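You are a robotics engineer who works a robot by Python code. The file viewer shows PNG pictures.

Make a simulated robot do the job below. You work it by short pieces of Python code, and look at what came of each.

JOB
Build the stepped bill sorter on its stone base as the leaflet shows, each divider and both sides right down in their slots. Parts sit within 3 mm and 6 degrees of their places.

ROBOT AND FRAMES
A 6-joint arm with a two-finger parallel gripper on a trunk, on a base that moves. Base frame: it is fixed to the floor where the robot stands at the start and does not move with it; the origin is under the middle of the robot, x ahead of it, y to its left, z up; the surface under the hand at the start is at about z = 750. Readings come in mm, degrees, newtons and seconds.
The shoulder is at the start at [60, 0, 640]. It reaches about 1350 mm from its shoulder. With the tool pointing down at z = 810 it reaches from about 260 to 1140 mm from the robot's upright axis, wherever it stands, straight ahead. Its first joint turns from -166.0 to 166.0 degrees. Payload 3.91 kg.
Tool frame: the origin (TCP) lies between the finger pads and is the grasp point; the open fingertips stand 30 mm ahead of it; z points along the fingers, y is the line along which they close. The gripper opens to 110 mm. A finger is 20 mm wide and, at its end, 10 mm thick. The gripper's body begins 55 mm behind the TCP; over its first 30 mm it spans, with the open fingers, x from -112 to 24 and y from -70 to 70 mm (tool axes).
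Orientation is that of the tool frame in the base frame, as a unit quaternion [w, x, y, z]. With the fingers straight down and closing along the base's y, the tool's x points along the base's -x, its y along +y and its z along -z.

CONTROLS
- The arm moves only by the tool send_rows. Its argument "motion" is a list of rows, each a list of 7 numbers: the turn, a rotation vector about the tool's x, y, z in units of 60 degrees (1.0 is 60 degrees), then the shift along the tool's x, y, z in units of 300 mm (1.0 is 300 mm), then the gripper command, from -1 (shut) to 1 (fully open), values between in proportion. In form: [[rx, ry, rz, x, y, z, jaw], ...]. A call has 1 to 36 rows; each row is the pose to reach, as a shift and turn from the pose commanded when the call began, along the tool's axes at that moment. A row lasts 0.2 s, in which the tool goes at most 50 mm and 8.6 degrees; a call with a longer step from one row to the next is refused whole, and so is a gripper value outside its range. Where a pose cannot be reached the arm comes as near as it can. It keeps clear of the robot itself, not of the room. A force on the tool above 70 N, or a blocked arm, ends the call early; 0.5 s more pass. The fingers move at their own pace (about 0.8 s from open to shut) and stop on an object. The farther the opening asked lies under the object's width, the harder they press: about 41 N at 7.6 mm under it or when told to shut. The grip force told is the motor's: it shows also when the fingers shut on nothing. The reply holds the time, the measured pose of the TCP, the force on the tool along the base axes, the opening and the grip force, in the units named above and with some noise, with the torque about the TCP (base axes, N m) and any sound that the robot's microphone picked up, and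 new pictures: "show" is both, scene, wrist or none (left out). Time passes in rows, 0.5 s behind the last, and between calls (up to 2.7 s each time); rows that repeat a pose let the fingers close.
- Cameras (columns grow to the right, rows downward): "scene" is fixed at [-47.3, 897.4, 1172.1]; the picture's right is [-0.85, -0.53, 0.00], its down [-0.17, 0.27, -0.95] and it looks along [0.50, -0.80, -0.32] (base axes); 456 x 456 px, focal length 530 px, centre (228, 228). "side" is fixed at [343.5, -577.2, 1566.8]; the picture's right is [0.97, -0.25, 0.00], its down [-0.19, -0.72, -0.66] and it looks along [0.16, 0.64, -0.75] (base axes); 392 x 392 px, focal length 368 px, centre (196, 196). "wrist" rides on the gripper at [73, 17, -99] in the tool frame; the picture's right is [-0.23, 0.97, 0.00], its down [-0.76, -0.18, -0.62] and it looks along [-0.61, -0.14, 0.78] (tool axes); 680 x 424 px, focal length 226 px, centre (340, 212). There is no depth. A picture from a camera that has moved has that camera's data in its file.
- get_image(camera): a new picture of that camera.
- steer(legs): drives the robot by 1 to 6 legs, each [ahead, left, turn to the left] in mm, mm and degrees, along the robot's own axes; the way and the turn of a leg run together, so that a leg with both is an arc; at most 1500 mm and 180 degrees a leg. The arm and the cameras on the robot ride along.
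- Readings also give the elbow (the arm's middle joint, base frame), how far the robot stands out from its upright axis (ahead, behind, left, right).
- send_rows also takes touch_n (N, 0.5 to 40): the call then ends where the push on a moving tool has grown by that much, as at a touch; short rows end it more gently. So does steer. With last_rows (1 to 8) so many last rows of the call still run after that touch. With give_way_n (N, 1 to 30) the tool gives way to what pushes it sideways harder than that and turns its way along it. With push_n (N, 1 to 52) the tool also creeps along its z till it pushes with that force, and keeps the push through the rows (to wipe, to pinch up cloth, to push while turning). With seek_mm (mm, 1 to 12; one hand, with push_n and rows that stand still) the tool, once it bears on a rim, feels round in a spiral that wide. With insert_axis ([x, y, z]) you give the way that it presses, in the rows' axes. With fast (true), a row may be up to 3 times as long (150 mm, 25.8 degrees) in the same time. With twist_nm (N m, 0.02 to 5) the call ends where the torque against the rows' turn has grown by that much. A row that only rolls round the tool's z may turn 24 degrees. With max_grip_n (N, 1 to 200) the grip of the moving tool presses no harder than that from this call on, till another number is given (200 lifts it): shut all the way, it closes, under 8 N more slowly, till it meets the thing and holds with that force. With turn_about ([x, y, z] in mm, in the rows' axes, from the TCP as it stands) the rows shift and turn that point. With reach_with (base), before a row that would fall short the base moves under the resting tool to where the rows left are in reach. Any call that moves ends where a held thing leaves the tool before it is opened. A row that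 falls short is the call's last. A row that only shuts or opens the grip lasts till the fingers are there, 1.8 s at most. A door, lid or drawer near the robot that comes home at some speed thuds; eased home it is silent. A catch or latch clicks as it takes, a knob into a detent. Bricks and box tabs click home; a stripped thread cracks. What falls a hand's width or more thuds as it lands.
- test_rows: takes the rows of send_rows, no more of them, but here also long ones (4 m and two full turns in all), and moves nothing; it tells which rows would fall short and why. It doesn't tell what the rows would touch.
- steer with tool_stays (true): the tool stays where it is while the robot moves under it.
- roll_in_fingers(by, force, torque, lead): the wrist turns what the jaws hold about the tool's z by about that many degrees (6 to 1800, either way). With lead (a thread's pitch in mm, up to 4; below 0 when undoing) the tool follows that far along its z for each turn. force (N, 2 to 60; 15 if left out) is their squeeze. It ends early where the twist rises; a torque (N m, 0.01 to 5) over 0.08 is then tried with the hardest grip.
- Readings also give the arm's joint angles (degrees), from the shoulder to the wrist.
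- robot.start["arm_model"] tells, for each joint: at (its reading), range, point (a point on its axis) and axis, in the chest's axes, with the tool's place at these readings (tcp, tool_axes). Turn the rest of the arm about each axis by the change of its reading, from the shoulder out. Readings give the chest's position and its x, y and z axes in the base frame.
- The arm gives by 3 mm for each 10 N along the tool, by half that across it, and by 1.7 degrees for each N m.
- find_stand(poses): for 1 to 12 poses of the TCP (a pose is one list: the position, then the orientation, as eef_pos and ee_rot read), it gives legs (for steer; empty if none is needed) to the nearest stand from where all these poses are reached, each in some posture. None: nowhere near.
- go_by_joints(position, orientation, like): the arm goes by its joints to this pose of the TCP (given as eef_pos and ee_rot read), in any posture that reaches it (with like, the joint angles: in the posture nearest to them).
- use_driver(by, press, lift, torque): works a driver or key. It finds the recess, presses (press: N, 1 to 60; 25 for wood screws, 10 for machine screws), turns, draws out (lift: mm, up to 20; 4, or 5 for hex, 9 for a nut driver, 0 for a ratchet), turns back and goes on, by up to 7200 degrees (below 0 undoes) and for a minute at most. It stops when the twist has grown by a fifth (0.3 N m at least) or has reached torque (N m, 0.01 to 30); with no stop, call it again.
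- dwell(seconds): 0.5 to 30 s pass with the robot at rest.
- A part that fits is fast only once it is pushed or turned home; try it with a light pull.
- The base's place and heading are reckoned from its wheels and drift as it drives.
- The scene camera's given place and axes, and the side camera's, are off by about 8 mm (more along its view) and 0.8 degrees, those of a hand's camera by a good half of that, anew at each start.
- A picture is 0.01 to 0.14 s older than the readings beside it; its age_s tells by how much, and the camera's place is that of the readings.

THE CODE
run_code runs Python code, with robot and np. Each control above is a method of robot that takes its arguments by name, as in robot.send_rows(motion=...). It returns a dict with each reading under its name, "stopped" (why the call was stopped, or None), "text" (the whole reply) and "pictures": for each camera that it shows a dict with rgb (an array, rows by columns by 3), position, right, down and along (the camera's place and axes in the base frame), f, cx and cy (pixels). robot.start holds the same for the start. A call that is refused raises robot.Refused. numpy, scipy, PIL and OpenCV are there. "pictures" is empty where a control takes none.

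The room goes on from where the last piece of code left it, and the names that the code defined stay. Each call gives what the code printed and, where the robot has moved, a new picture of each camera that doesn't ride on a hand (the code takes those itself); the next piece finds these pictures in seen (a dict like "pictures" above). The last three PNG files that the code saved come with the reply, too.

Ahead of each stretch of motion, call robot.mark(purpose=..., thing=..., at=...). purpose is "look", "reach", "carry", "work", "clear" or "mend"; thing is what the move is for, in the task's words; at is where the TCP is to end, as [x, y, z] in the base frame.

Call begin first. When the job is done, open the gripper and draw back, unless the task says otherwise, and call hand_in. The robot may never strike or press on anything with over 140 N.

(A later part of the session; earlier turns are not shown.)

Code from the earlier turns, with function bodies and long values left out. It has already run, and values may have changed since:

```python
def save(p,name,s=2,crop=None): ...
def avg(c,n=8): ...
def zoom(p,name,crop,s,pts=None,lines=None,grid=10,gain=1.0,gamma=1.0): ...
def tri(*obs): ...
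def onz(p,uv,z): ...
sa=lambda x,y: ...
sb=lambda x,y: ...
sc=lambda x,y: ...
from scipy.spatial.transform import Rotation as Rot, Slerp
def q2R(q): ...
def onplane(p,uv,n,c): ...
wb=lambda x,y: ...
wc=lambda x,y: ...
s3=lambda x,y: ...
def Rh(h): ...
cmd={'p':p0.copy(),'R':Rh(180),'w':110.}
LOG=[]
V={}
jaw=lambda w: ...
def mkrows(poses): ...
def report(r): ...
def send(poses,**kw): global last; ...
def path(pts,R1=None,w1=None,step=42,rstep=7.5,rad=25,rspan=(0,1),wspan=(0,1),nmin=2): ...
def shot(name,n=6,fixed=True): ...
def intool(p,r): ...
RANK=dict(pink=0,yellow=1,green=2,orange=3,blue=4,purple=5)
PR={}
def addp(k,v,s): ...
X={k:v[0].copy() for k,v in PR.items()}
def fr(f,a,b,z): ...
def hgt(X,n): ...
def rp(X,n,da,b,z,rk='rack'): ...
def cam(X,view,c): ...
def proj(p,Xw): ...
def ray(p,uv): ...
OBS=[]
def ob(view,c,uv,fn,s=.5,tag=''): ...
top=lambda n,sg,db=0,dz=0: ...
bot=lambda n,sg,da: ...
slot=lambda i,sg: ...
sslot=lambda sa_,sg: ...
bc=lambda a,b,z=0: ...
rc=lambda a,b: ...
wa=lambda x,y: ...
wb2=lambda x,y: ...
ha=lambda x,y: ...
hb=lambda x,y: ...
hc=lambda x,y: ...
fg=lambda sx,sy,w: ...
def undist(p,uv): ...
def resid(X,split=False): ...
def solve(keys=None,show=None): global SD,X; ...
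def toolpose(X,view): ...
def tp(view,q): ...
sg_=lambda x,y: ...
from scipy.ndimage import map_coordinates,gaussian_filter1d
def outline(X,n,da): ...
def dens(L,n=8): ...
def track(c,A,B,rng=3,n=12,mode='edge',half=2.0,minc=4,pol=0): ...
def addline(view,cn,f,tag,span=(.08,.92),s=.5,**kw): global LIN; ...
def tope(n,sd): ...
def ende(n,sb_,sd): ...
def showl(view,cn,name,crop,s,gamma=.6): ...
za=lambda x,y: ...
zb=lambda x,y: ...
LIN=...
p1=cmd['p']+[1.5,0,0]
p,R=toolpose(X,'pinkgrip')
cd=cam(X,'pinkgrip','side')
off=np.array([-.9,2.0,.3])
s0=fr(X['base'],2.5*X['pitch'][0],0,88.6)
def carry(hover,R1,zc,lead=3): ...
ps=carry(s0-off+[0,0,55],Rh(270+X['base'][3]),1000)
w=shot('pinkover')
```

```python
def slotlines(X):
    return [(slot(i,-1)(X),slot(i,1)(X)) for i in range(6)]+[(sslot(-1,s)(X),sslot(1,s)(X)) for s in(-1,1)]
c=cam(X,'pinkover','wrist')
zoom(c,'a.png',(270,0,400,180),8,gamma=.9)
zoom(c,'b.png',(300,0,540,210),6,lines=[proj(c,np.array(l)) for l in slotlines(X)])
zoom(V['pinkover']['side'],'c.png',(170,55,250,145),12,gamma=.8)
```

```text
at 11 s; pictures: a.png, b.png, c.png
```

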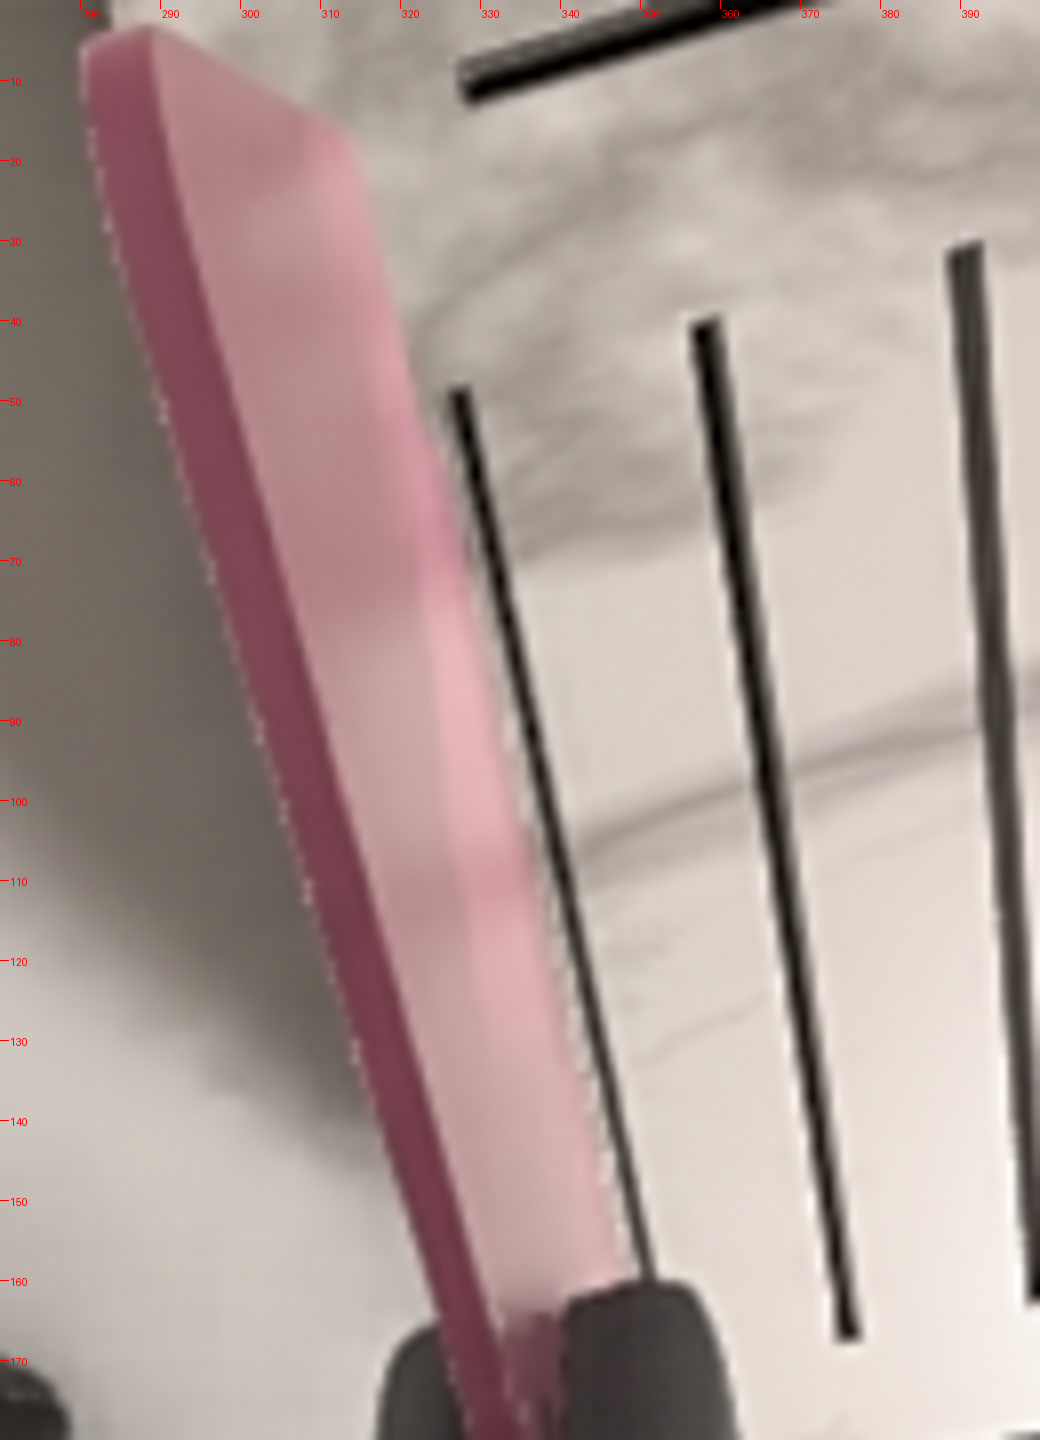

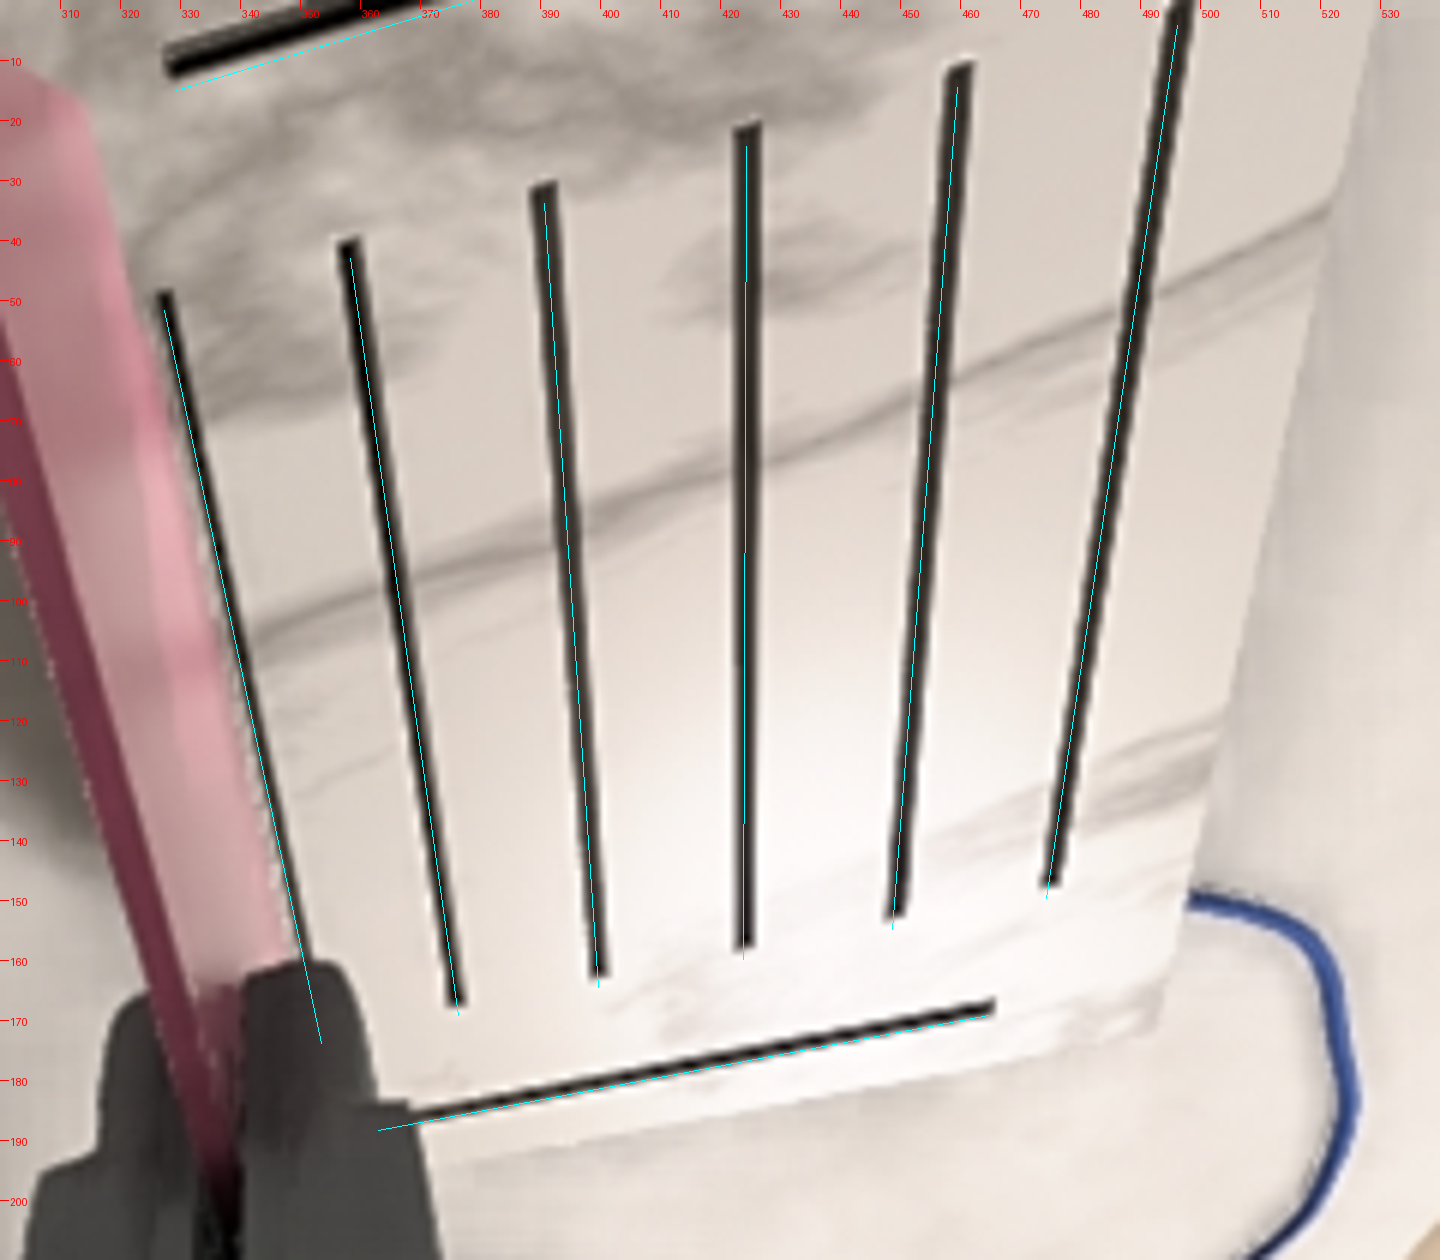

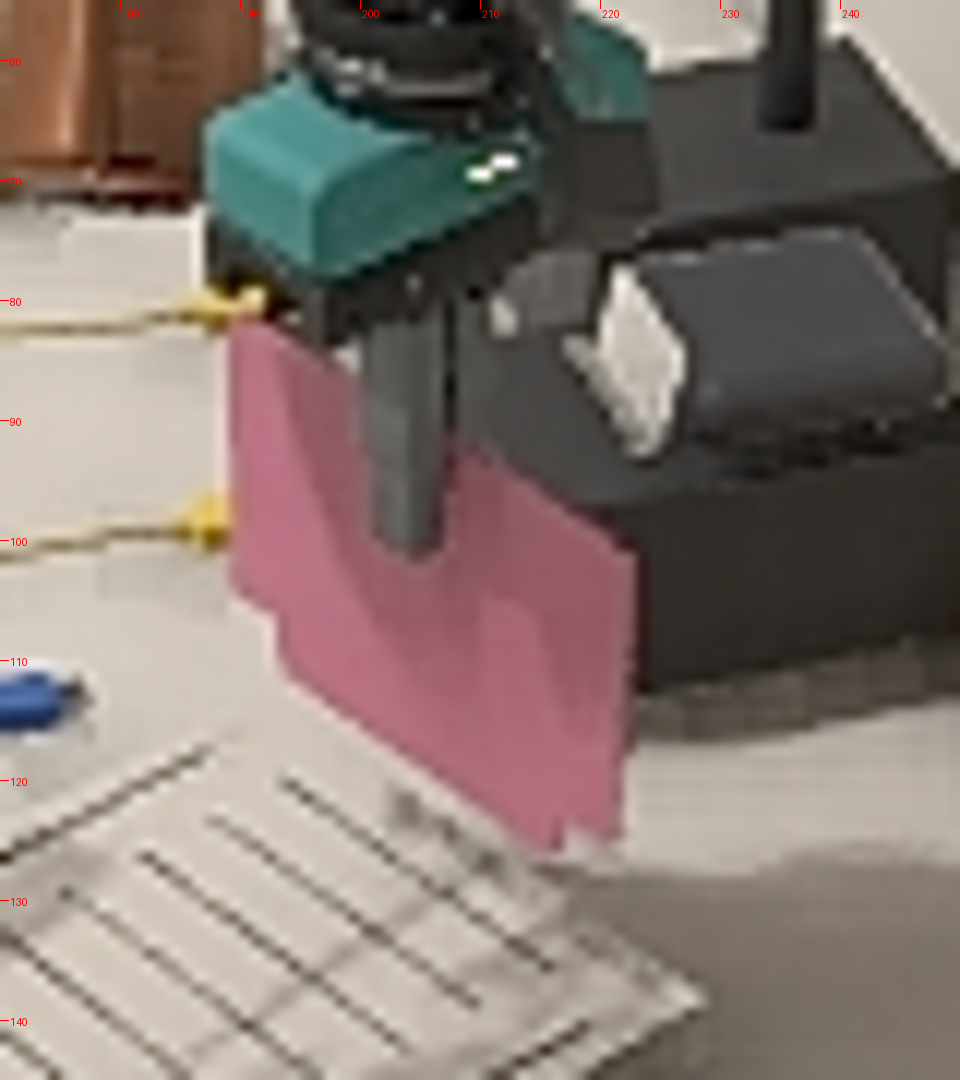

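```python
VS=np.array([.5,.5,.5,.1,.1,.1])
for v in ['start','pinkhover','pinkat','pinkover']:addp('v_'+v,np.zeros(6),VS)
addp('sw',1.9,.5);addp('tab',[60,15],3)
HS=np.array([.7,.25,1,.25,.5,.25])
addp('g_pink',[-.5,0,88.6,0,0,0],HS)
for k in PR:X.setdefault(k,PR[k][0].copy())
def hp(X,n,b,d,zz):
    g=X['g_'+n];return Rot.from_rotvec(g[3:],degrees=True).apply([b,d,g[2]-zz])+[g[0],g[1],0]
def hw_(X,view,n,b,d,zz):
    q=hp(X,n,b,d,zz)
    if view=='tool':return q
    p,R=toolpose(X,view);return p+R@q
def hline(view,n,kind,sd,sb_=1):
    def f(X):
        hw,h,t,tw,td=X['hw'][0],hgt(X,n),sd*X['th'][0],*X['tab']
        a,b={'top':((hw,h),(-hw,h)),'end':((sb_*hw,0),(sb_*hw,h)),'tabbot':((tw,-td),(-tw,-td)),'tabend':((sb_*tw,0),(sb_*tw,-td)),'sh':((sb_*hw,0),(sb_*tw,0))}[kind]
        p,R=toolpose(X,view)
        return p+R@hp(X,n,a[0],t,a[1]),p+R@hp(X,n,b[0],t,b[1])
    return f
def sedge(i,sd,bk='base'):
    if i<6:return lambda X:tuple(fr(X[bk],(2.5-i)*X['pitch'][0]+sd*X['sw'][0],s*X['sl'][0],0) for s in(-1,1))
    return lambda X:tuple(fr(X[bk],s*X['ssl'][0],(2*i-13)*X['sy'][0]+sd*X['sw'][0],0) for s in(-1,1))
def slotend(view,i,sg,rng=4,s=.4,bk='base'):
    global OBS
    c=cam(X,view,'wrist');f=lambda X:sedge(i,0,bk)(X)[int(sg>0)];A,B=sedge(i,0,bk)(X);E=f(X);d=(B-A)/np.linalg.norm(B-A)*sg
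    ss=np.arange(-rng-5,rng+5,.05);Q=proj(c,E+ss[:,None]*d)
    if Q.min()<1:return
    pr=map_coordinates(c['rgb'].mean(2),[Q[:,1]-.5,Q[:,0]-.5],order=1);g=gaussian_filter1d(pr,12,order=1);k=np.argmax(np.where(abs(ss)<rng,g,-9))
    tag='end%d%d'%(i,sg);OBS=[o for o in OBS if not(o[0]==view and o[5]==tag)]
    if abs(ss[k])<rng-.1:ob(view,'wrist',Q[k],f,s,tag)
v='pinkover'
for it in range(2):
    for i in range(6):
        for sd in(-1,1):
            if i==0 and sd==1:continue
            addline(v,'wrist',sedge(i,sd),'s%d%d'%(i,sd),(.05,.8 if i==0 else .95),rng=1.5,n=6,s=.4)
        slotend(v,i,-1)
        if i:slotend(v,i,1)
    if it:
        for sd in(-1,1):addline(v,'wrist',sedge(7,sd),'s7%d'%sd,(.05,.85),rng=1.3,n=6,s=.4)
        addline(v,'wrist',sedge(6,1),'s61',(.76,.97),rng=2,n=4,s=.4);slotend(v,7,-1);slotend(v,6,1)
        for cn in['scene','side']:
            for i in range(8):addline('start',cn,sedge(i,0),'sc%d'%i,(.1,.9),rng=1.5,n=5,mode=.8,s=.4)
    addline(v,'wrist',hline(v,'pink','top',-1),'ht-',(.05,.38),rng=4,n=8,s=.4);addline(v,'wrist',hline(v,'pink','top',1),'ht+',(.05,.38),rng=4,n=8,s=.4)
    addline(v,'wrist',hline(v,'pink','end',1),'he',(.15,.9),rng=3,n=6,half=1,s=.4);addline(v,'wrist',hline(v,'pink','tabbot',1),'hb',(.05,.55),rng=1.0,n=6,minc=2)
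    for cn in['scene','side']:
        addline(v,cn,hline(v,'pink','tabbot',1),'hb',(.1,.9),rng=2,n=6)
    addline(v,'scene',hline(v,'pink','end',1),'he',(.1,.9),rng=2,n=5);addline(v,'scene',hline(v,'pink','top',-1),'ht',(.07,.3),rng=2,n=4)
    addline(v,'scene',hline(v,'pink','tabend',1,1),'hte1',(.25,.7),rng=2,n=3,half=.7);addline(v,'scene',hline(v,'pink','tabend',-1,-1),'hte2',(.3,.7),rng=2,n=3,half=.7)
    addline(v,'side',hline(v,'pink','end',1,-1),'he2',(.1,.8),rng=2,n=5);addline(v,'side',hline(v,'pink','end',-1,1),'he',(.1,.9),rng=2,n=5)
    import time;t0=time.time();solve(show=[] if it==0 else None);print(time.time()-t0)
showl(v,'wrist','a.png',(270,0,540,210),5,.9);showl(v,'scene','b.png',(0,190,100,320),8,.9)
```

```text
rms 0.5671472047419623
6.5339343547821045
rms 0.5400424974424167
scene_t [-1.536  1.603  3.276] [2.663 2.162 5.415]
scene_r [ 0.097 -0.337 -0.039] [0.108 0.139 0.087]
scene_f [0.002] [0.005]
scene_k [-0.001] [0.013]
side_t [-4.916 -5.862  3.345] [2.207 2.147 5.831]
side_r [0.301 0.13  0.459] [0.125 0.122 0.133]
side_f [0.003] [0.006]
side_k [0.004] [0.029]
wrist_t [-1.127 -0.104  6.937] [0.356 0.469 0.694]
wrist_r [-0.119  0.036 -0.102] [0.091 0.1   0.09 ]
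wrist_f [-0.001] [0.002]
wrist_k [0.001] [0.001]
rack [532.379   1.49  773.949   2.919] [0.449 0.464 0.782 0.108]
rpitch [35.776] [0.1]
hw [79.119] [0.191]
h0 [92.9] [0.491]
dh [11.986] [0.106]
rdim [146.098  72.937] [0.501 0.409]
shw [74.135] [0.319]
sh [95.604 29.133] [0.636 0.591]
base [568.369 389.927 776.105  25.967] [0.621 0.701 0.841 0.127]
pitch [26.961] [0.068]
sl [60.304] [0.192]
ssl [60.24] [0.254]
sy [83.384] [0.236]
bdim [91.52  96.01  26.015] [0.43  0.498 0.98 ]
o_blue [ 0.028 -0.083  0.064] [0.178 0.266 0.332]
o_purple [-0.038  0.028 -0.186] [0.169 0.283 0.382]
o_green [ 0.03  -0.119 -0.056] [0.158 0.242 0.176]
o_orange [ 0.048 -0.095 -0.168] [0.177 0.235 0.224]
o_pink [-0.05   0.066  0.124] [0.162 0.199 0.142]
o_yellow [ 0.03  -0.078  0.165] [0.173 0.191 0.176]
o_S1 [0.016 0.158 0.63 ] [0.188 0.315 0.315]
o_S2 [ 0.    -0.019  0.182] [0.187 0.348 0.277]
fing [ 9.57   0.723 29.76 ] [0.164 0.211 0.447]
v_start [-0.214 -0.    -0.124  0.045  0.023 -0.028] [0.43  0.44  0.435 0.077 0.081 0.074]
v_pinkhover [0.412 0.252 0.339 0.004 0.003 0.049] [0.34  0.362 0.34  0.076 0.073 0.065]
v_tool [-0.066  0.059  0.021 -0.001 -0.006 -0.016] [0.235 0.231 0.249 0.057 0.059 0.058]
v_pinkat [-0.04  -0.398  0.143 -0.006 -0.05  -0.022] [0.332 0.347 0.341 0.075 0.072 0.064]
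th [1.418] [0.023]
v_pinkover [-0.158  0.109 -0.36   0.016  0.004 -0.038] [0.469 0.477 0.435 0.088 0.086 0.084]
sw [1.673] [0.044]
tab [59.738 17.099] [0.722 0.802]
g_pink [-0.261 -0.054 89.299 -0.038 -0.189  0.041] [0.359 0.175 0.731 0.195 0.222 0.152]
4.954076290130615
at 11 s; pictures: a.png, b.png
```

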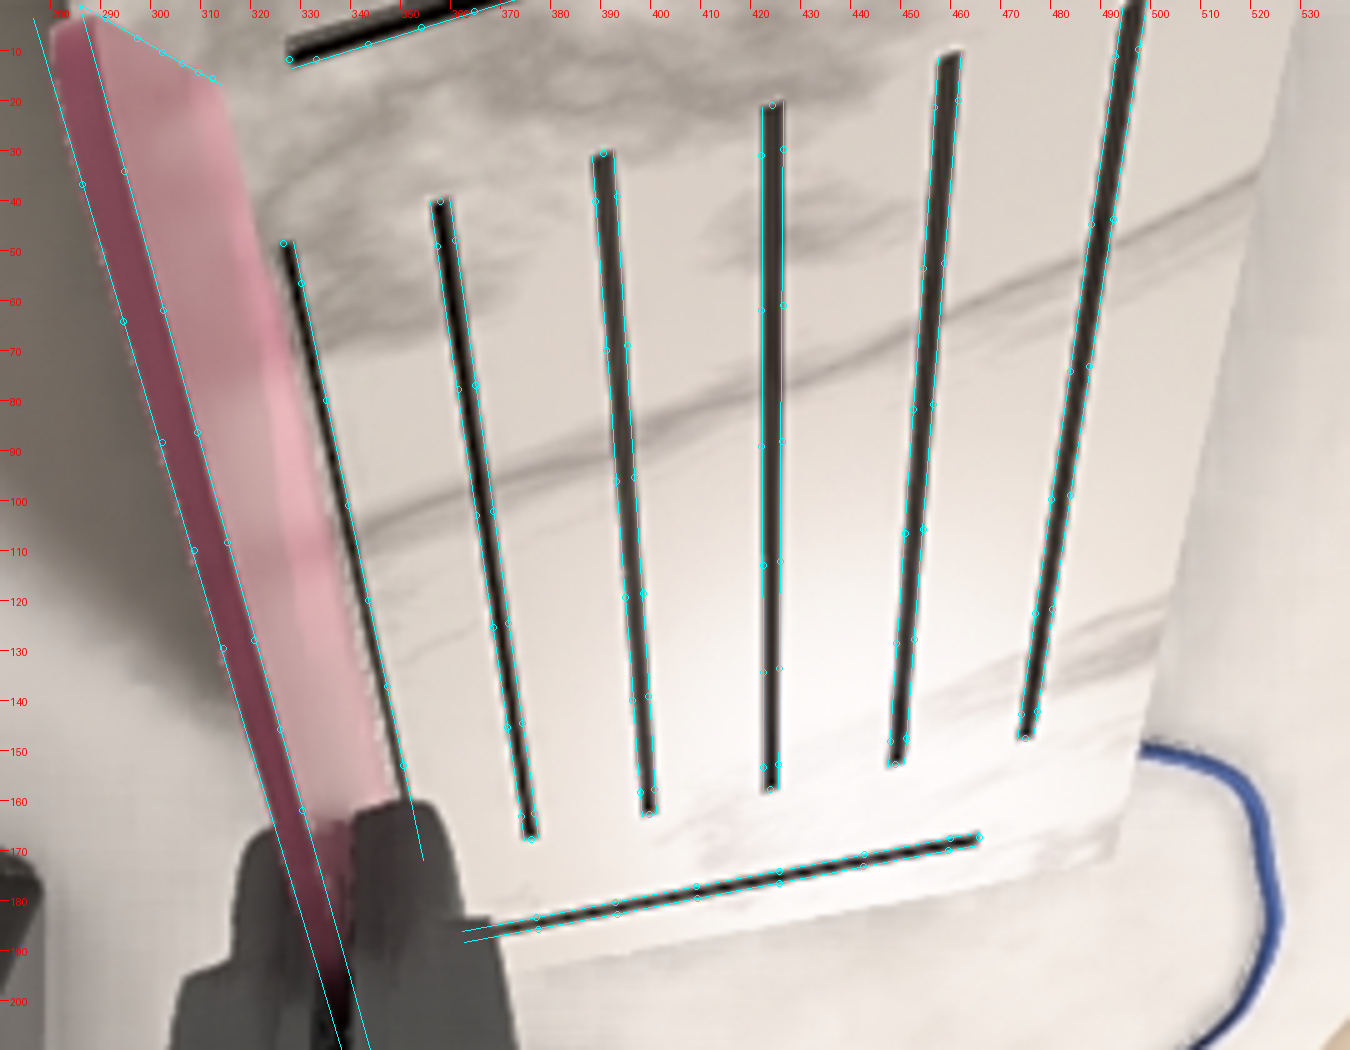

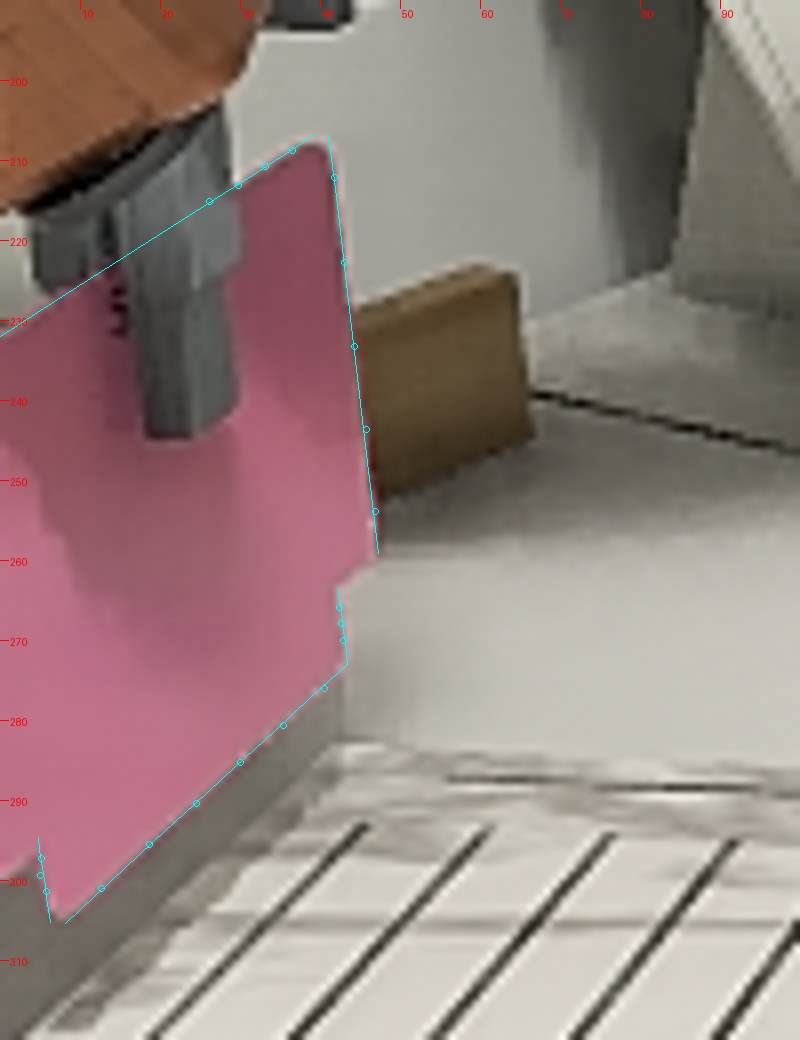

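```python
def slotframe(X,n,bk='base'):
    """place and axes of the panel (shoulder middle) when seated"""
    B=X[bk]
    if n in RANK:return fr(B,(2.5-RANK[n])*X['pitch'][0],0,0),Rh(270+B[3])
    return fr(B,0,(1 if n=='S1' else -1)*X['sy'][0],0),Rh(B[3]+(0 if n=='S1' else 180))
def err(view,n):
    p,R=toolpose(X,view);o,Rs=slotframe(X,n);td=X['tab'][1]
    e=Rs.T@(p+R@hp(X,n,0,0,-td)-o);Rp=R@Rot.from_rotvec(X['g_'+n][3:],degrees=True).as_matrix()
    a=Rot.from_matrix(Rs.T@Rp).as_rotvec(degrees=True)
    c=V[view]['cmd'];print('tab err along/across/depth',e,'rot',a,'| tool-cmd',p-c['p'],Rot.from_matrix(R@c['R'].T).as_rotvec(degrees=True))
    return e,a
def aim(view,n,gap,krot=1.):
    """commanded pose that puts the tab's lower edge gap mm above the slot"""
    p,R=toolpose(X,view);o,Rs=slotframe(X,n);c=V[view]['cmd']
    Rt=Rs@Rot.from_rotvec(X['g_'+n][3:],degrees=True).as_matrix().T
    dR=Rot.from_rotvec(Rs@(krot*(Rs.T@Rot.from_matrix(Rt@R.T).as_rotvec()))).as_matrix()
    pt=o+[0,0,gap]-dR@R@hp(X,n,0,0,-X['tab'][1])
    return c['p']+pt-p,dR@c['R']
def fitview(v,n,free=(),first=False):
    i0=RANK[n];addp('v_'+v,np.zeros(6),VS);X['v_'+v]=np.zeros(6)
    for it in range(2):
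        for i in range(i0+1,6):
            for sd in(-1,1):addline(v,'wrist',sedge(i,sd),'s%d%d'%(i,sd),(.05,.95),rng=1.3 if it else 3,n=6,s=.4,pol=sd)
            slotend(v,i,-1);slotend(v,i,1)
        if it:
            if i0<4:
                for sd in(-1,1):addline(v,'wrist',sedge(7,sd),'s7%d'%sd,(.03,.85-.22*i0),rng=1.3,n=6,s=.4)
                slotend(v,7,-1)
        addline(v,'wrist',hline(v,n,'top',-1),'ht-',(.05,.38),rng=3,n=6,s=.5)
        addline(v,'wrist',hline(v,n,'end',1),'he',(.15,.9),rng=3,n=5,half=1,s=.5)
        local([v],['v_'+v]+list(free),it==1)
def local(views,keys,show=True):
    global OBS,LIN
    O,L=OBS,LIN
    try:
        OBS=[o for o in O if o[0] in views];LIN=[l for l in L if l[0] in views];solve(keys,None if show else [])
    finally:OBS,LIN=O,L
err('pinkover','pink')
p1,R1=aim('pinkover','pink',4.5);print(p1-cmd['p'])
r=send(path([p1],R1,0,step=14))
w=shot('pinklow');fitview('pinklow','pink');err('pinklow','pink')
showl('pinklow','wrist','a.png',(270,0,600,230),4,.9);zoom(V['pinklow']['scene'],'b.png',(0,240,110,350),9)
```

```text
tab err along/across/depth [ -0.01  -1.38 -36.74] rot [ 0.06  0.01 -0.04] | tool-cmd [1.21 0.26 1.35] [-0.13 -0.17 -0.  ]
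[ -1.14  -0.58 -32.24]
t 12.6 stop None pos [626.0, 421.0, 885.9] d [-1.82  2.08  0.24] drot [-0.04 -0.15 -0.02] F [-0.1, 1.0, -1.4] M [-0.05, 0.02, -0.04] w 2.1 40.8 {"joints allow a turn about the tool's z of": [250.0, -90.0]}
rms 1.1019808279163144
rms 0.5857542871348542
v_pinklow [-0.005 -0.783  1.034 -0.132  0.104 -0.032] [0.261 0.295 0.24  0.067 0.073 0.047]
tab err along/across/depth [-1.54  1.96 -4.38] rot [ 0.    0.04 -0.06] | tool-cmd [-1.26  0.87  1.23] [-0.17 -0.19  0.06]
at 13 s; pictures: scene, side, a.png, b.png
```

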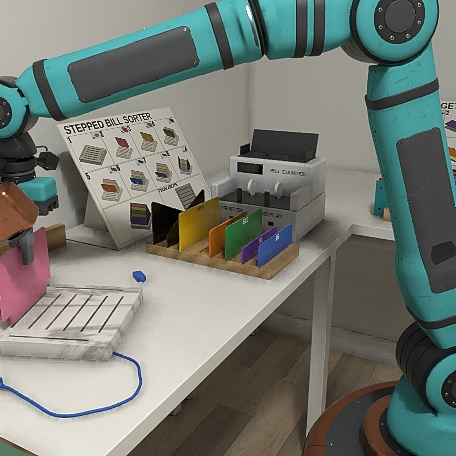

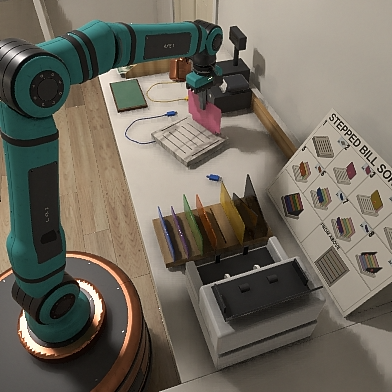

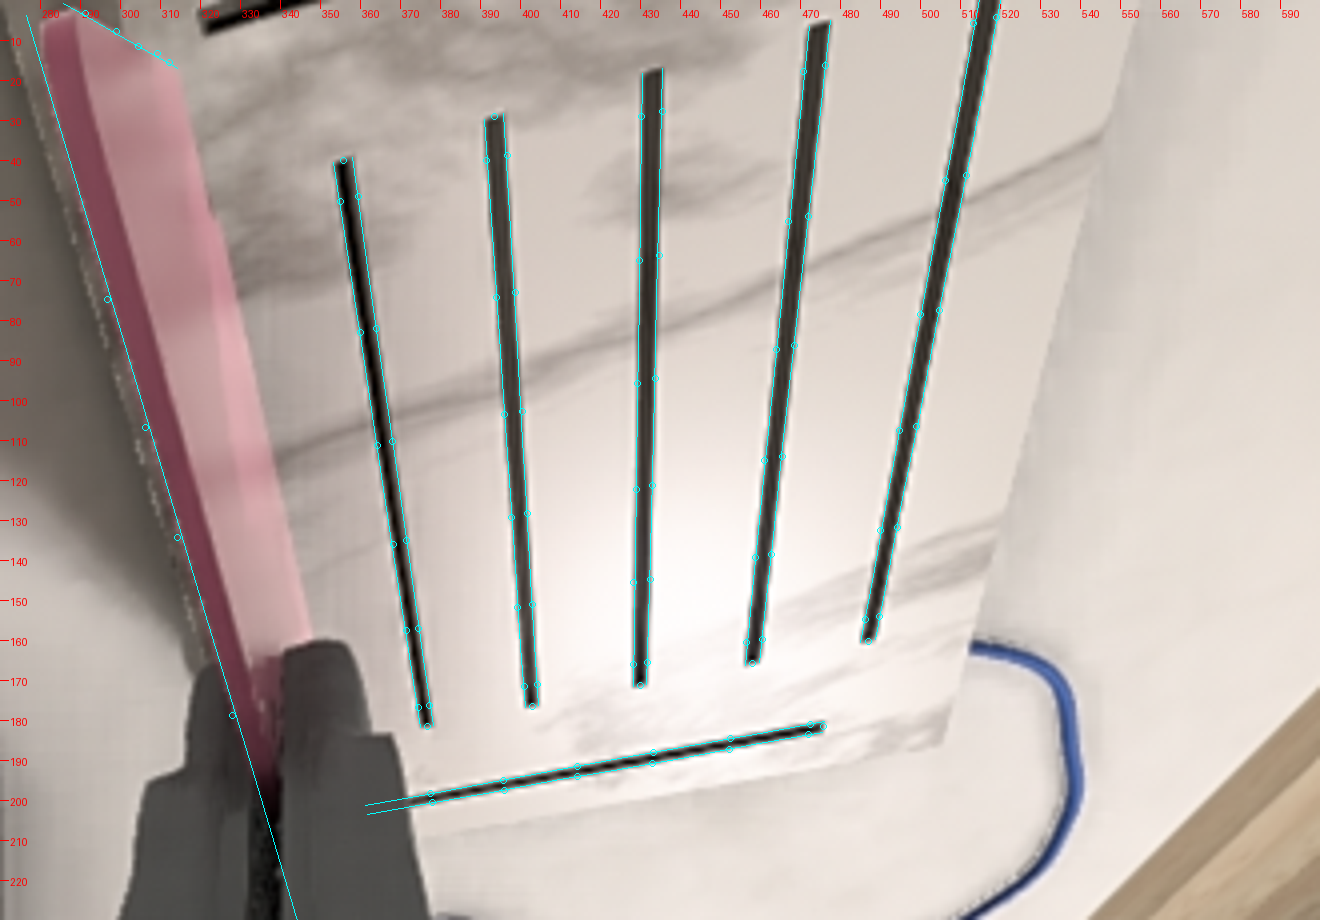

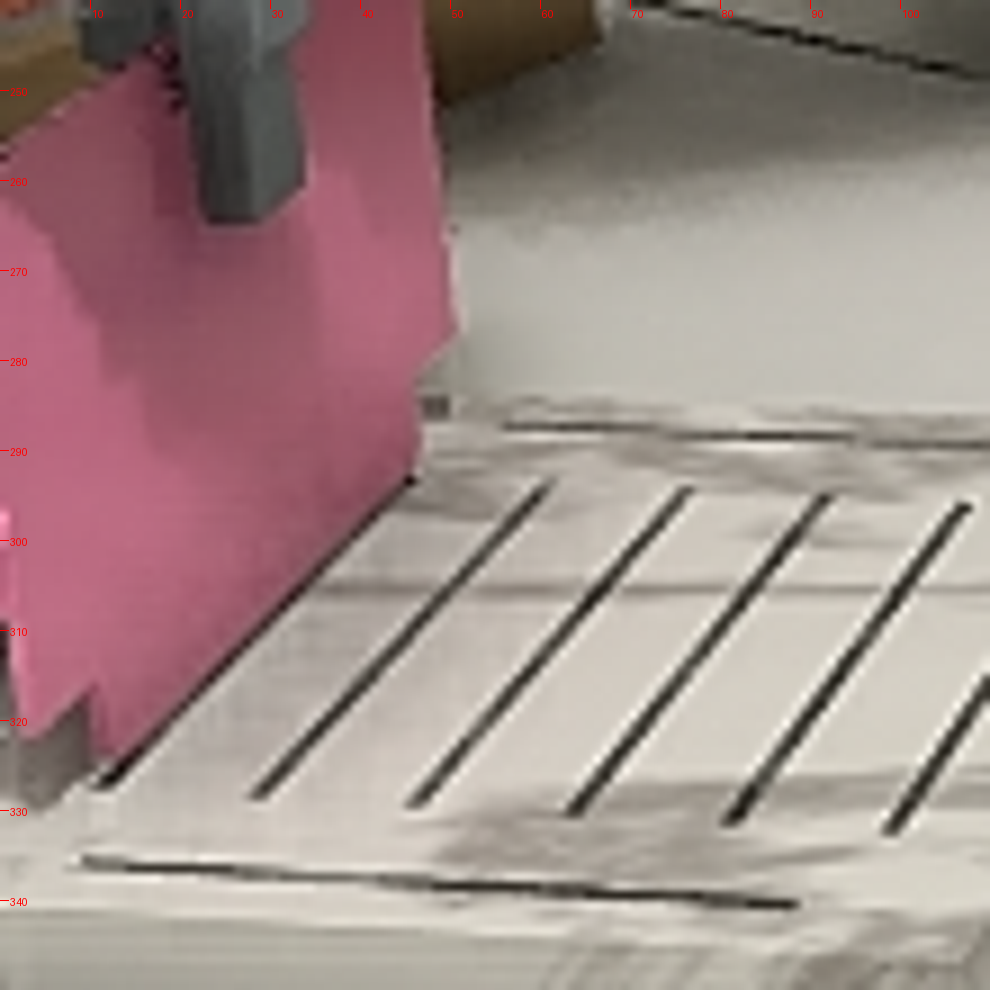

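```python
w=shot('pinklow2');print(w['position'],V['pinklow']['wrist']['position'],np.abs(w['rgb']-V['pinklow']['wrist']['rgb']).mean())
fitview('pinklow2','pink');err('pinklow2','pink')
for c_,r_ in LOG:print(r_['t'],r_['joint angles'],r_['chest position'],r_['chest axes'],r_['robot x, y, heading'])
OBS=[o for o in OBS if o[0]!='pinklow2'];LIN=[o for o in LIN if o[0]!='pinklow2']
solve(show=['wrist_t','wrist_r','base','pitch','sl','g_pink','tab','v_pinkover','v_pinklow']);err('pinkover','pink');err('pinklow','pink')
```

```text
[642.6 348.1 984.9] [642.6 348.1 984.9] 0.8999878607103219
rms 1.0944788566789547
rms 0.5661945974303536
v_pinklow2 [-0.003 -0.785  1.035 -0.131  0.105 -0.033] [0.261 0.295 0.24  0.067 0.073 0.047]
tab err along/across/depth [-1.54  1.96 -4.38] rot [ 0.    0.04 -0.06] | tool-cmd [-1.26  0.87  1.23] [-0.17 -0.19  0.06]
4.2 [0.9, -9.7, 0.0, 114.0, 0.2, 75.7, -93.4] [61.1, -0.9, 638.0] [[1.0, 0.0, -0.0021], [0.0, 1.0, 0.0], [0.0021, 0.0, 1.0]] [4.5, -2.1, 0.3]
5.7 [-0.4, -8.0, 0.0, 120.3, -0.3, 67.6, -92.5] [61.2, -0.9, 638.0] [[1.0, 0.0, -0.0023], [0.0, 1.0, 0.0], [0.0023, 0.0, 1.0]] [4.5, -2.1, 0.3]
6.3 [-0.5, -7.8, 0.0, 120.2, -0.3, 67.7, -92.5] [61.2, -0.9, 638.0] [[1.0, 0.0, -0.0023], [0.0, 1.0, 0.0], [0.0023, 0.0, 1.0]] [4.5, -2.1, 0.3]
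11.4 [-36.5, 11.3, 0.0, 92.5, -0.2, 75.9, -79.5] [61.9, 1.3, 639.3] [[1.0, 0.0, -0.0034], [0.0, 1.0, -0.0018], [0.0034, 0.0018, 1.0]] [4.5, -2.1, 0.3]
12.6 [-36.7, 11.6, 0.0, 95.5, -0.3, 72.6, -79.3] [61.8, 1.3, 639.3] [[1.0, 0.0, -0.0033], [0.0, 1.0, -0.0018], [0.0033, 0.0018, 1.0]] [4.5, -2.1, 0.3]
rms 0.5365533801781055
wrist_t [-1.172 -0.111  6.923] [0.348 0.464 0.688]
wrist_r [-0.109  0.066 -0.088] [0.088 0.094 0.084]
base [568.355 390.495 775.565  25.999] [0.502 0.564 0.794 0.113]
pitch [26.961] [0.064]
sl [60.318] [0.173]
g_pink [-0.306 -0.128 89.205 -0.057 -0.173  0.104] [0.353 0.173 0.725 0.194 0.207 0.145]
tab [59.612 17.309] [0.712 0.795]
v_pinkover [-0.161  0.513 -0.828  0.07  -0.022 -0.024] [0.394 0.403 0.367 0.079 0.079 0.071]
v_pinklow [-0.022 -0.393  0.607 -0.075  0.069 -0.022] [0.392 0.403 0.367 0.082 0.082 0.073]
tab err along/across/depth [  0.02  -1.49 -36.75] rot [ 0.08 -0.01  0.04] | tool-cmd [1.23 0.75 0.94] [-0.08 -0.19  0.01]
tab err along/across/depth [-1.5   1.83 -4.43] rot [0.03 0.02 0.03] | tool-cmd [-1.24  1.35  0.86] [-0.12 -0.22  0.06]
at 13 s; pictures: none, as the robot has not moved
```

```python
del PR['v_pinklow2']
p1,R1=aim('pinklow','pink',2.5,krot=0);print(p1-cmd['p'])
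r=send([(p1,R1,0)])
w=shot('pinklow3');fitview('pinklow3','pink');err('pinklow3','pink');print(r['joint angles'])
showl('pinklow3','wrist','a.png',(270,0,400,180),7,.9)
```

```text
[ 2.3  -0.54 -1.93]
t 13.2 stop None pos [628.2, 420.5, 883.4] d [-1.92  2.12 -0.32] drot [-0.04 -0.15 -0.02] F [1.6, 0.3, 0.4] M [0.02, -0.01, 0.02] w 2.1 40.8 {"joints allow a turn about the tool's z of": [250.0, -90.0]}
rms 0.4692289212755622
rms 0.40864419499798316
v_pinklow3 [ 0.326 -0.242  0.249 -0.038 -0.034  0.02 ] [0.255 0.284 0.237 0.067 0.073 0.046]
tab err along/across/depth [ 0.82 -0.16 -2.16] rot [-0.01  0.02  0.03] | tool-cmd [-0.66  0.71  0.52] [-0.13 -0.18  0.07]
[-36.5, 11.8, 0.0, 95.5, -0.2, 72.4, -79.5]
at 13 s; pictures: scene, side, a.png
```

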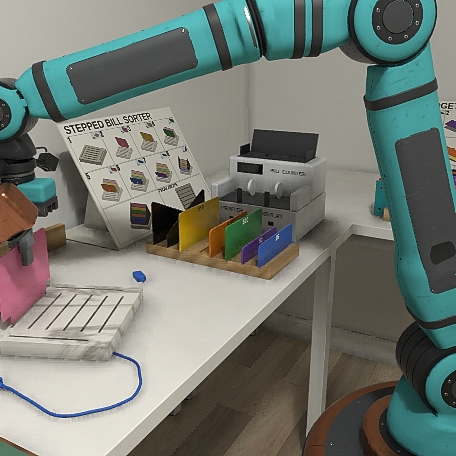

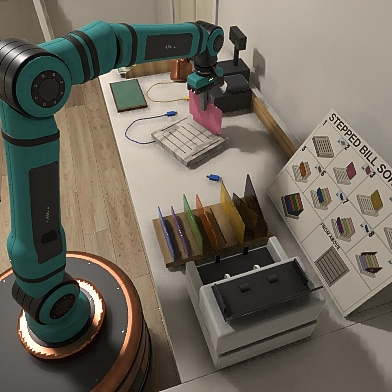

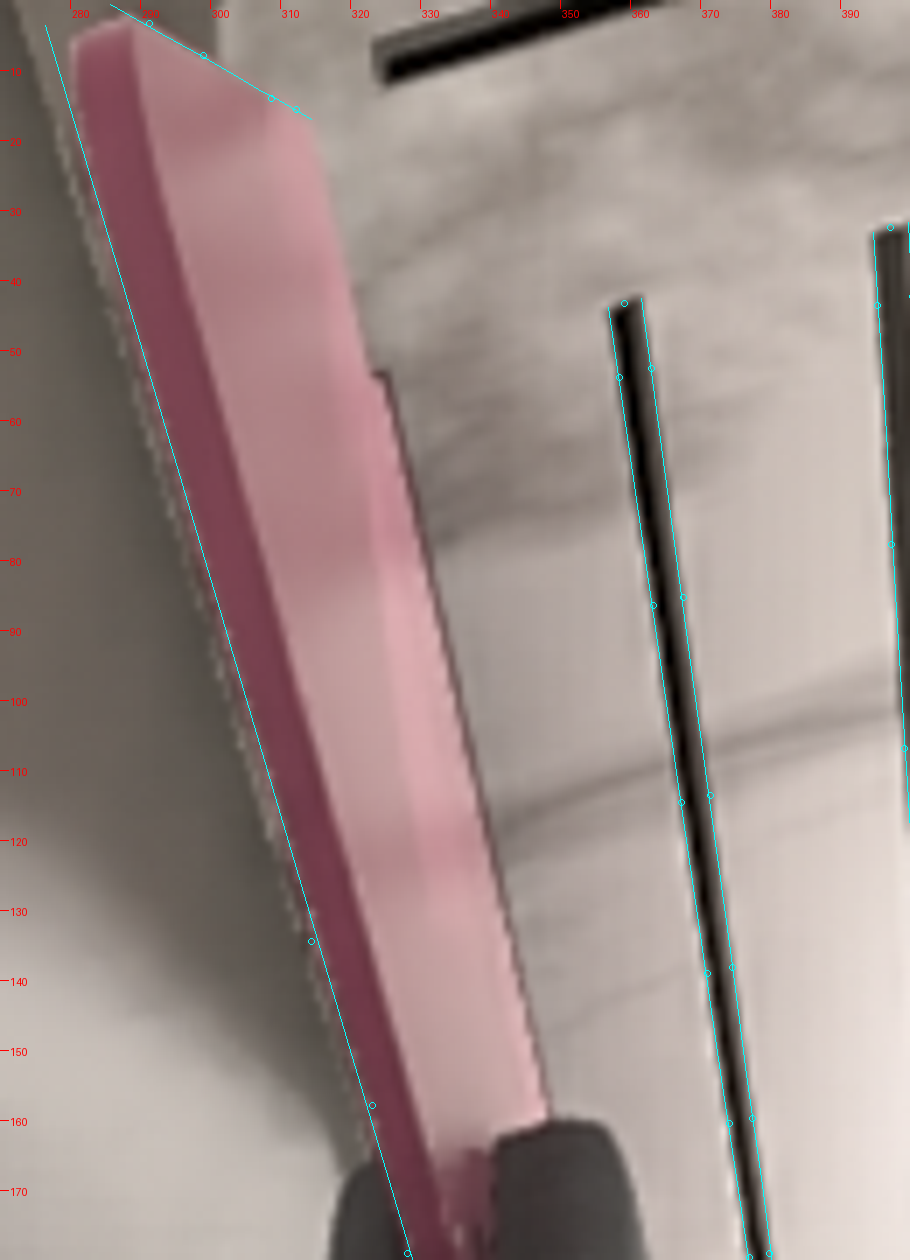

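```python
p1,R1=aim('pinklow3','pink',0,krot=0);p1[:2]=cmd['p'][:2]+.75*(p1[:2]-cmd['p'][:2])
r=send([(p1+[0,0,-d],R1,0) for d in(-1,.5,2,4,8,12,15,17,18.5,19.5)],touch_n=10)
print(r['text'])
w=shot('pinkin');fitview('pinkin','pink');err('pinkin','pink')
showl('pinkin','wrist','a.png',(270,0,400,180),7,.9);zoom(V['pinkin']['scene'],'b.png',(0,240,110,350),9)
```

```text
t 15.6 stop None pos [628.4, 418.5, 866.2] d [-1.34 -0.38  4.14] drot [-0.2  -0.19  0.24] F [1.0, 0.3, 2.9] M [-0.22, -0.24, 0.05] w 2.1 41.4 {"joints allow a turn about the tool's z of": [250.0, -90.0]}
t: 15.6
eef_pos: [628.4, 418.5, 866.2]
ee_rot: [0.001, 0.849, -0.528, 0.002]
force: [1.0, 0.3, 2.9]
moment: [-0.22, -0.24, 0.05]
grip_width: 2.1
grip_force: 41.4
joint angles: [-36.6, 12.2, 0.0, 97.0, -0.3, 70.5, -79.5]
elbow: [196.4, 103.4, 1207.5]
joints allow a turn about the tool's z of: [250.0, -90.0]
robot x, y, heading: [4.5, -2.1, 0.3]
stands out: [695.0, 305.0, 530.0, 305.0]
chest position: [61.8, 1.2, 639.3]
chest axes: [[1.0, 0.0001, -0.0032], [-0.0001, 1.0, -0.0017], [0.0032, 0.0017, 1.0]]
rms 0.761109527608088
rms 0.515339284761236
v_pinkin [ 0.593  0.406  0.552  0.079 -0.003  0.055] [0.231 0.268 0.227 0.065 0.073 0.045]
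tab err along/across/depth [ 0.18 -0.17 16.7 ] rot [ 0.1   0.17 -0.07] | tool-cmd [-0.85  0.96  3.32] [-0.23 -0.34  0.16]
at 16 s; pictures: scene, side, a.png, b.png
```

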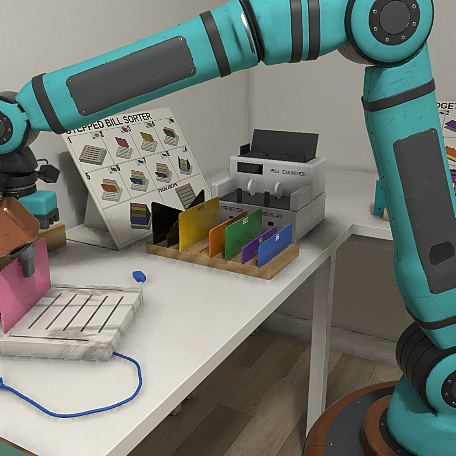

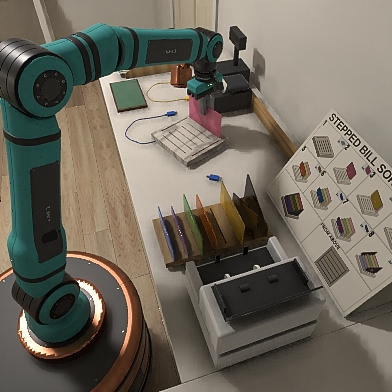

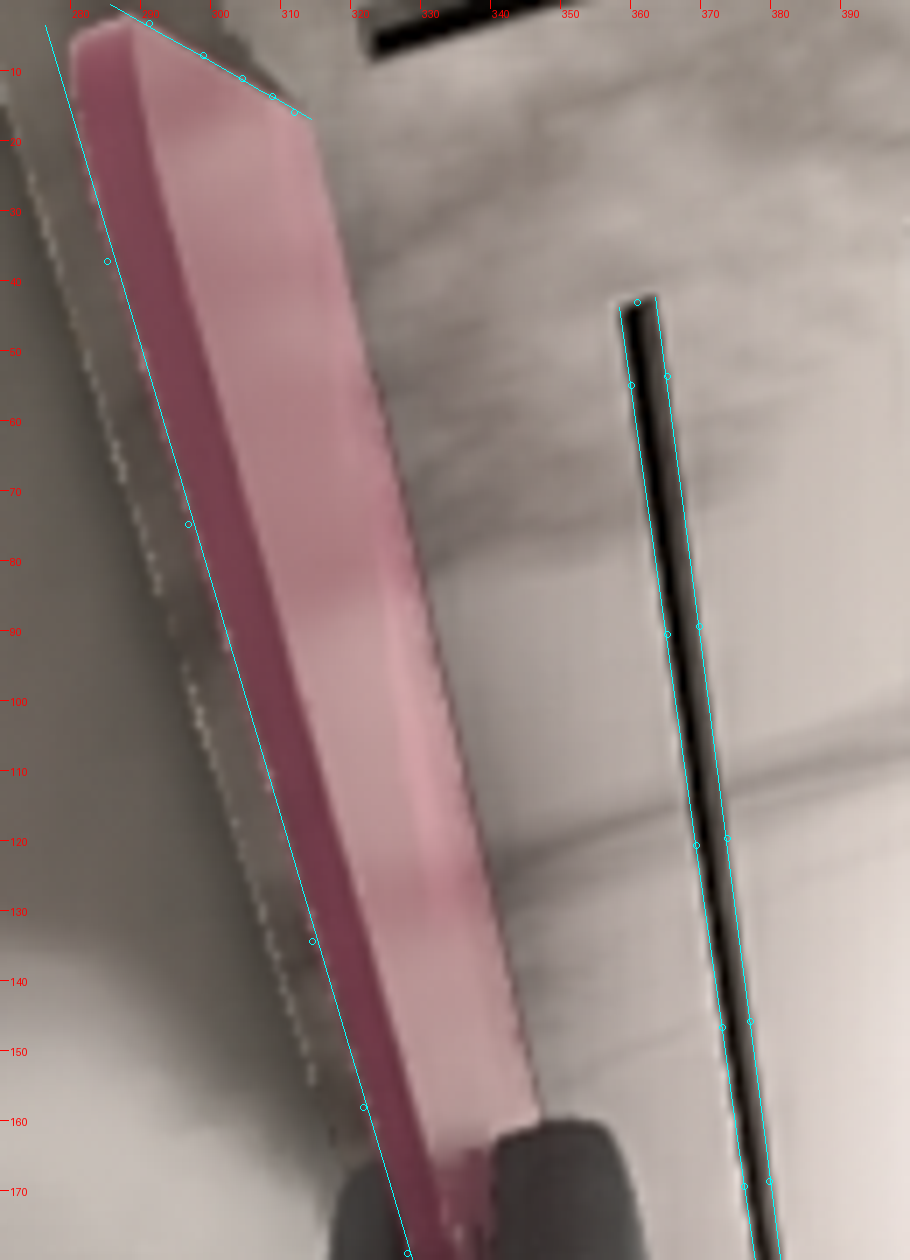

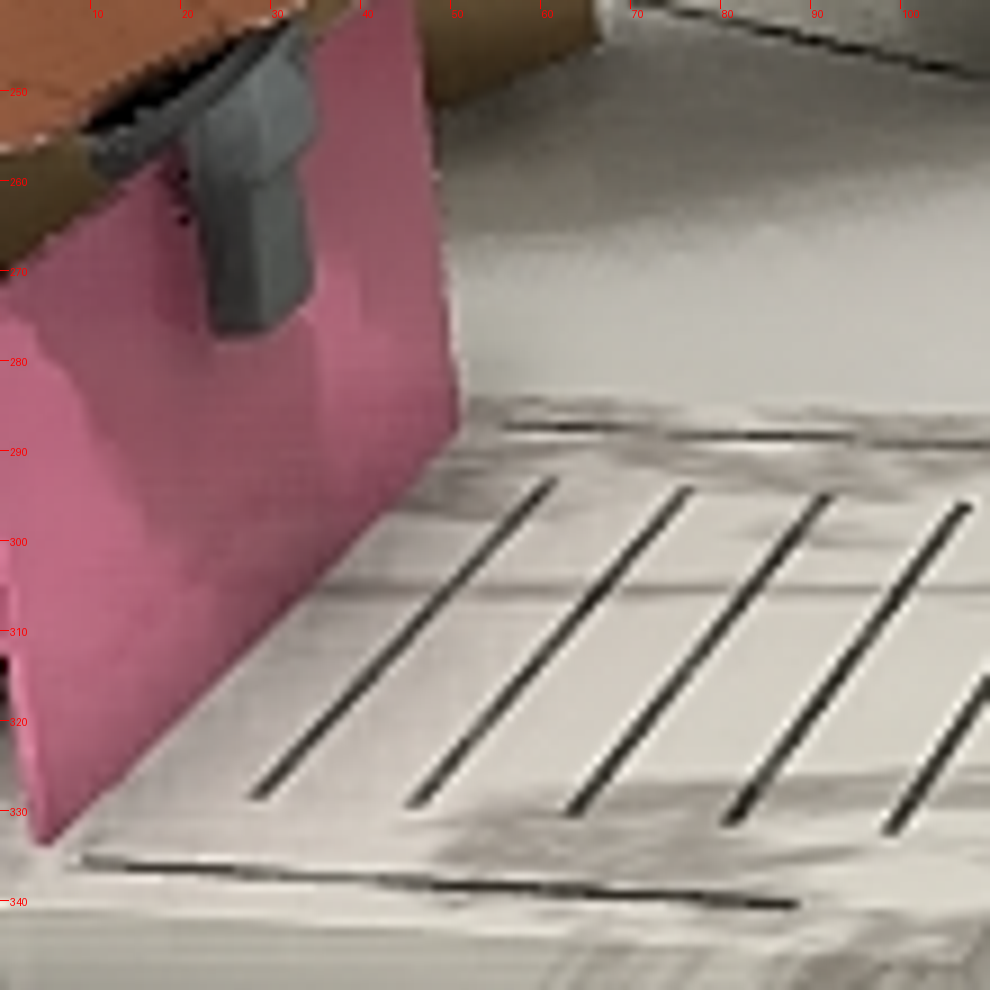

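```python
robot.mark(purpose='work',thing='pink divider',at=toolpose(X,'pinkin')[0].tolist())
p1=cmd['p'].copy()
r=send([(p1+[0,0,-d],cmd['R'],0) for d in(2,4)])
w=shot('pinkhome');fitview('pinkhome','pink');err('pinkhome','pink')
zoom(V['pinkhome']['scene'],'b.png',(0,240,110,350),9)
```

```text
t 16.2 stop None pos [628.5, 418.6, 866.2] d [-1.24 -0.28  8.14] drot [-0.2  -0.19  0.14] F [-1.5, 1.5, 12.8] M [-0.25, -0.08, 0.02] w 2.1 41.7 {"joints allow a turn about the tool's z of": [250.0, -90.0]}
rms 0.7039230185967252
rms 0.5450258684040018
v_pinkhome [0.445 0.355 0.526 0.074 0.002 0.037] [0.231 0.268 0.227 0.065 0.073 0.045]
tab err along/across/depth [ 0.15 -0.11 16.86] rot [ 0.01  0.18 -0.02] | tool-cmd [-0.78  1.04  7.16] [-0.27 -0.27  0.11]
at 16 s; pictures: scene, side, b.png
```

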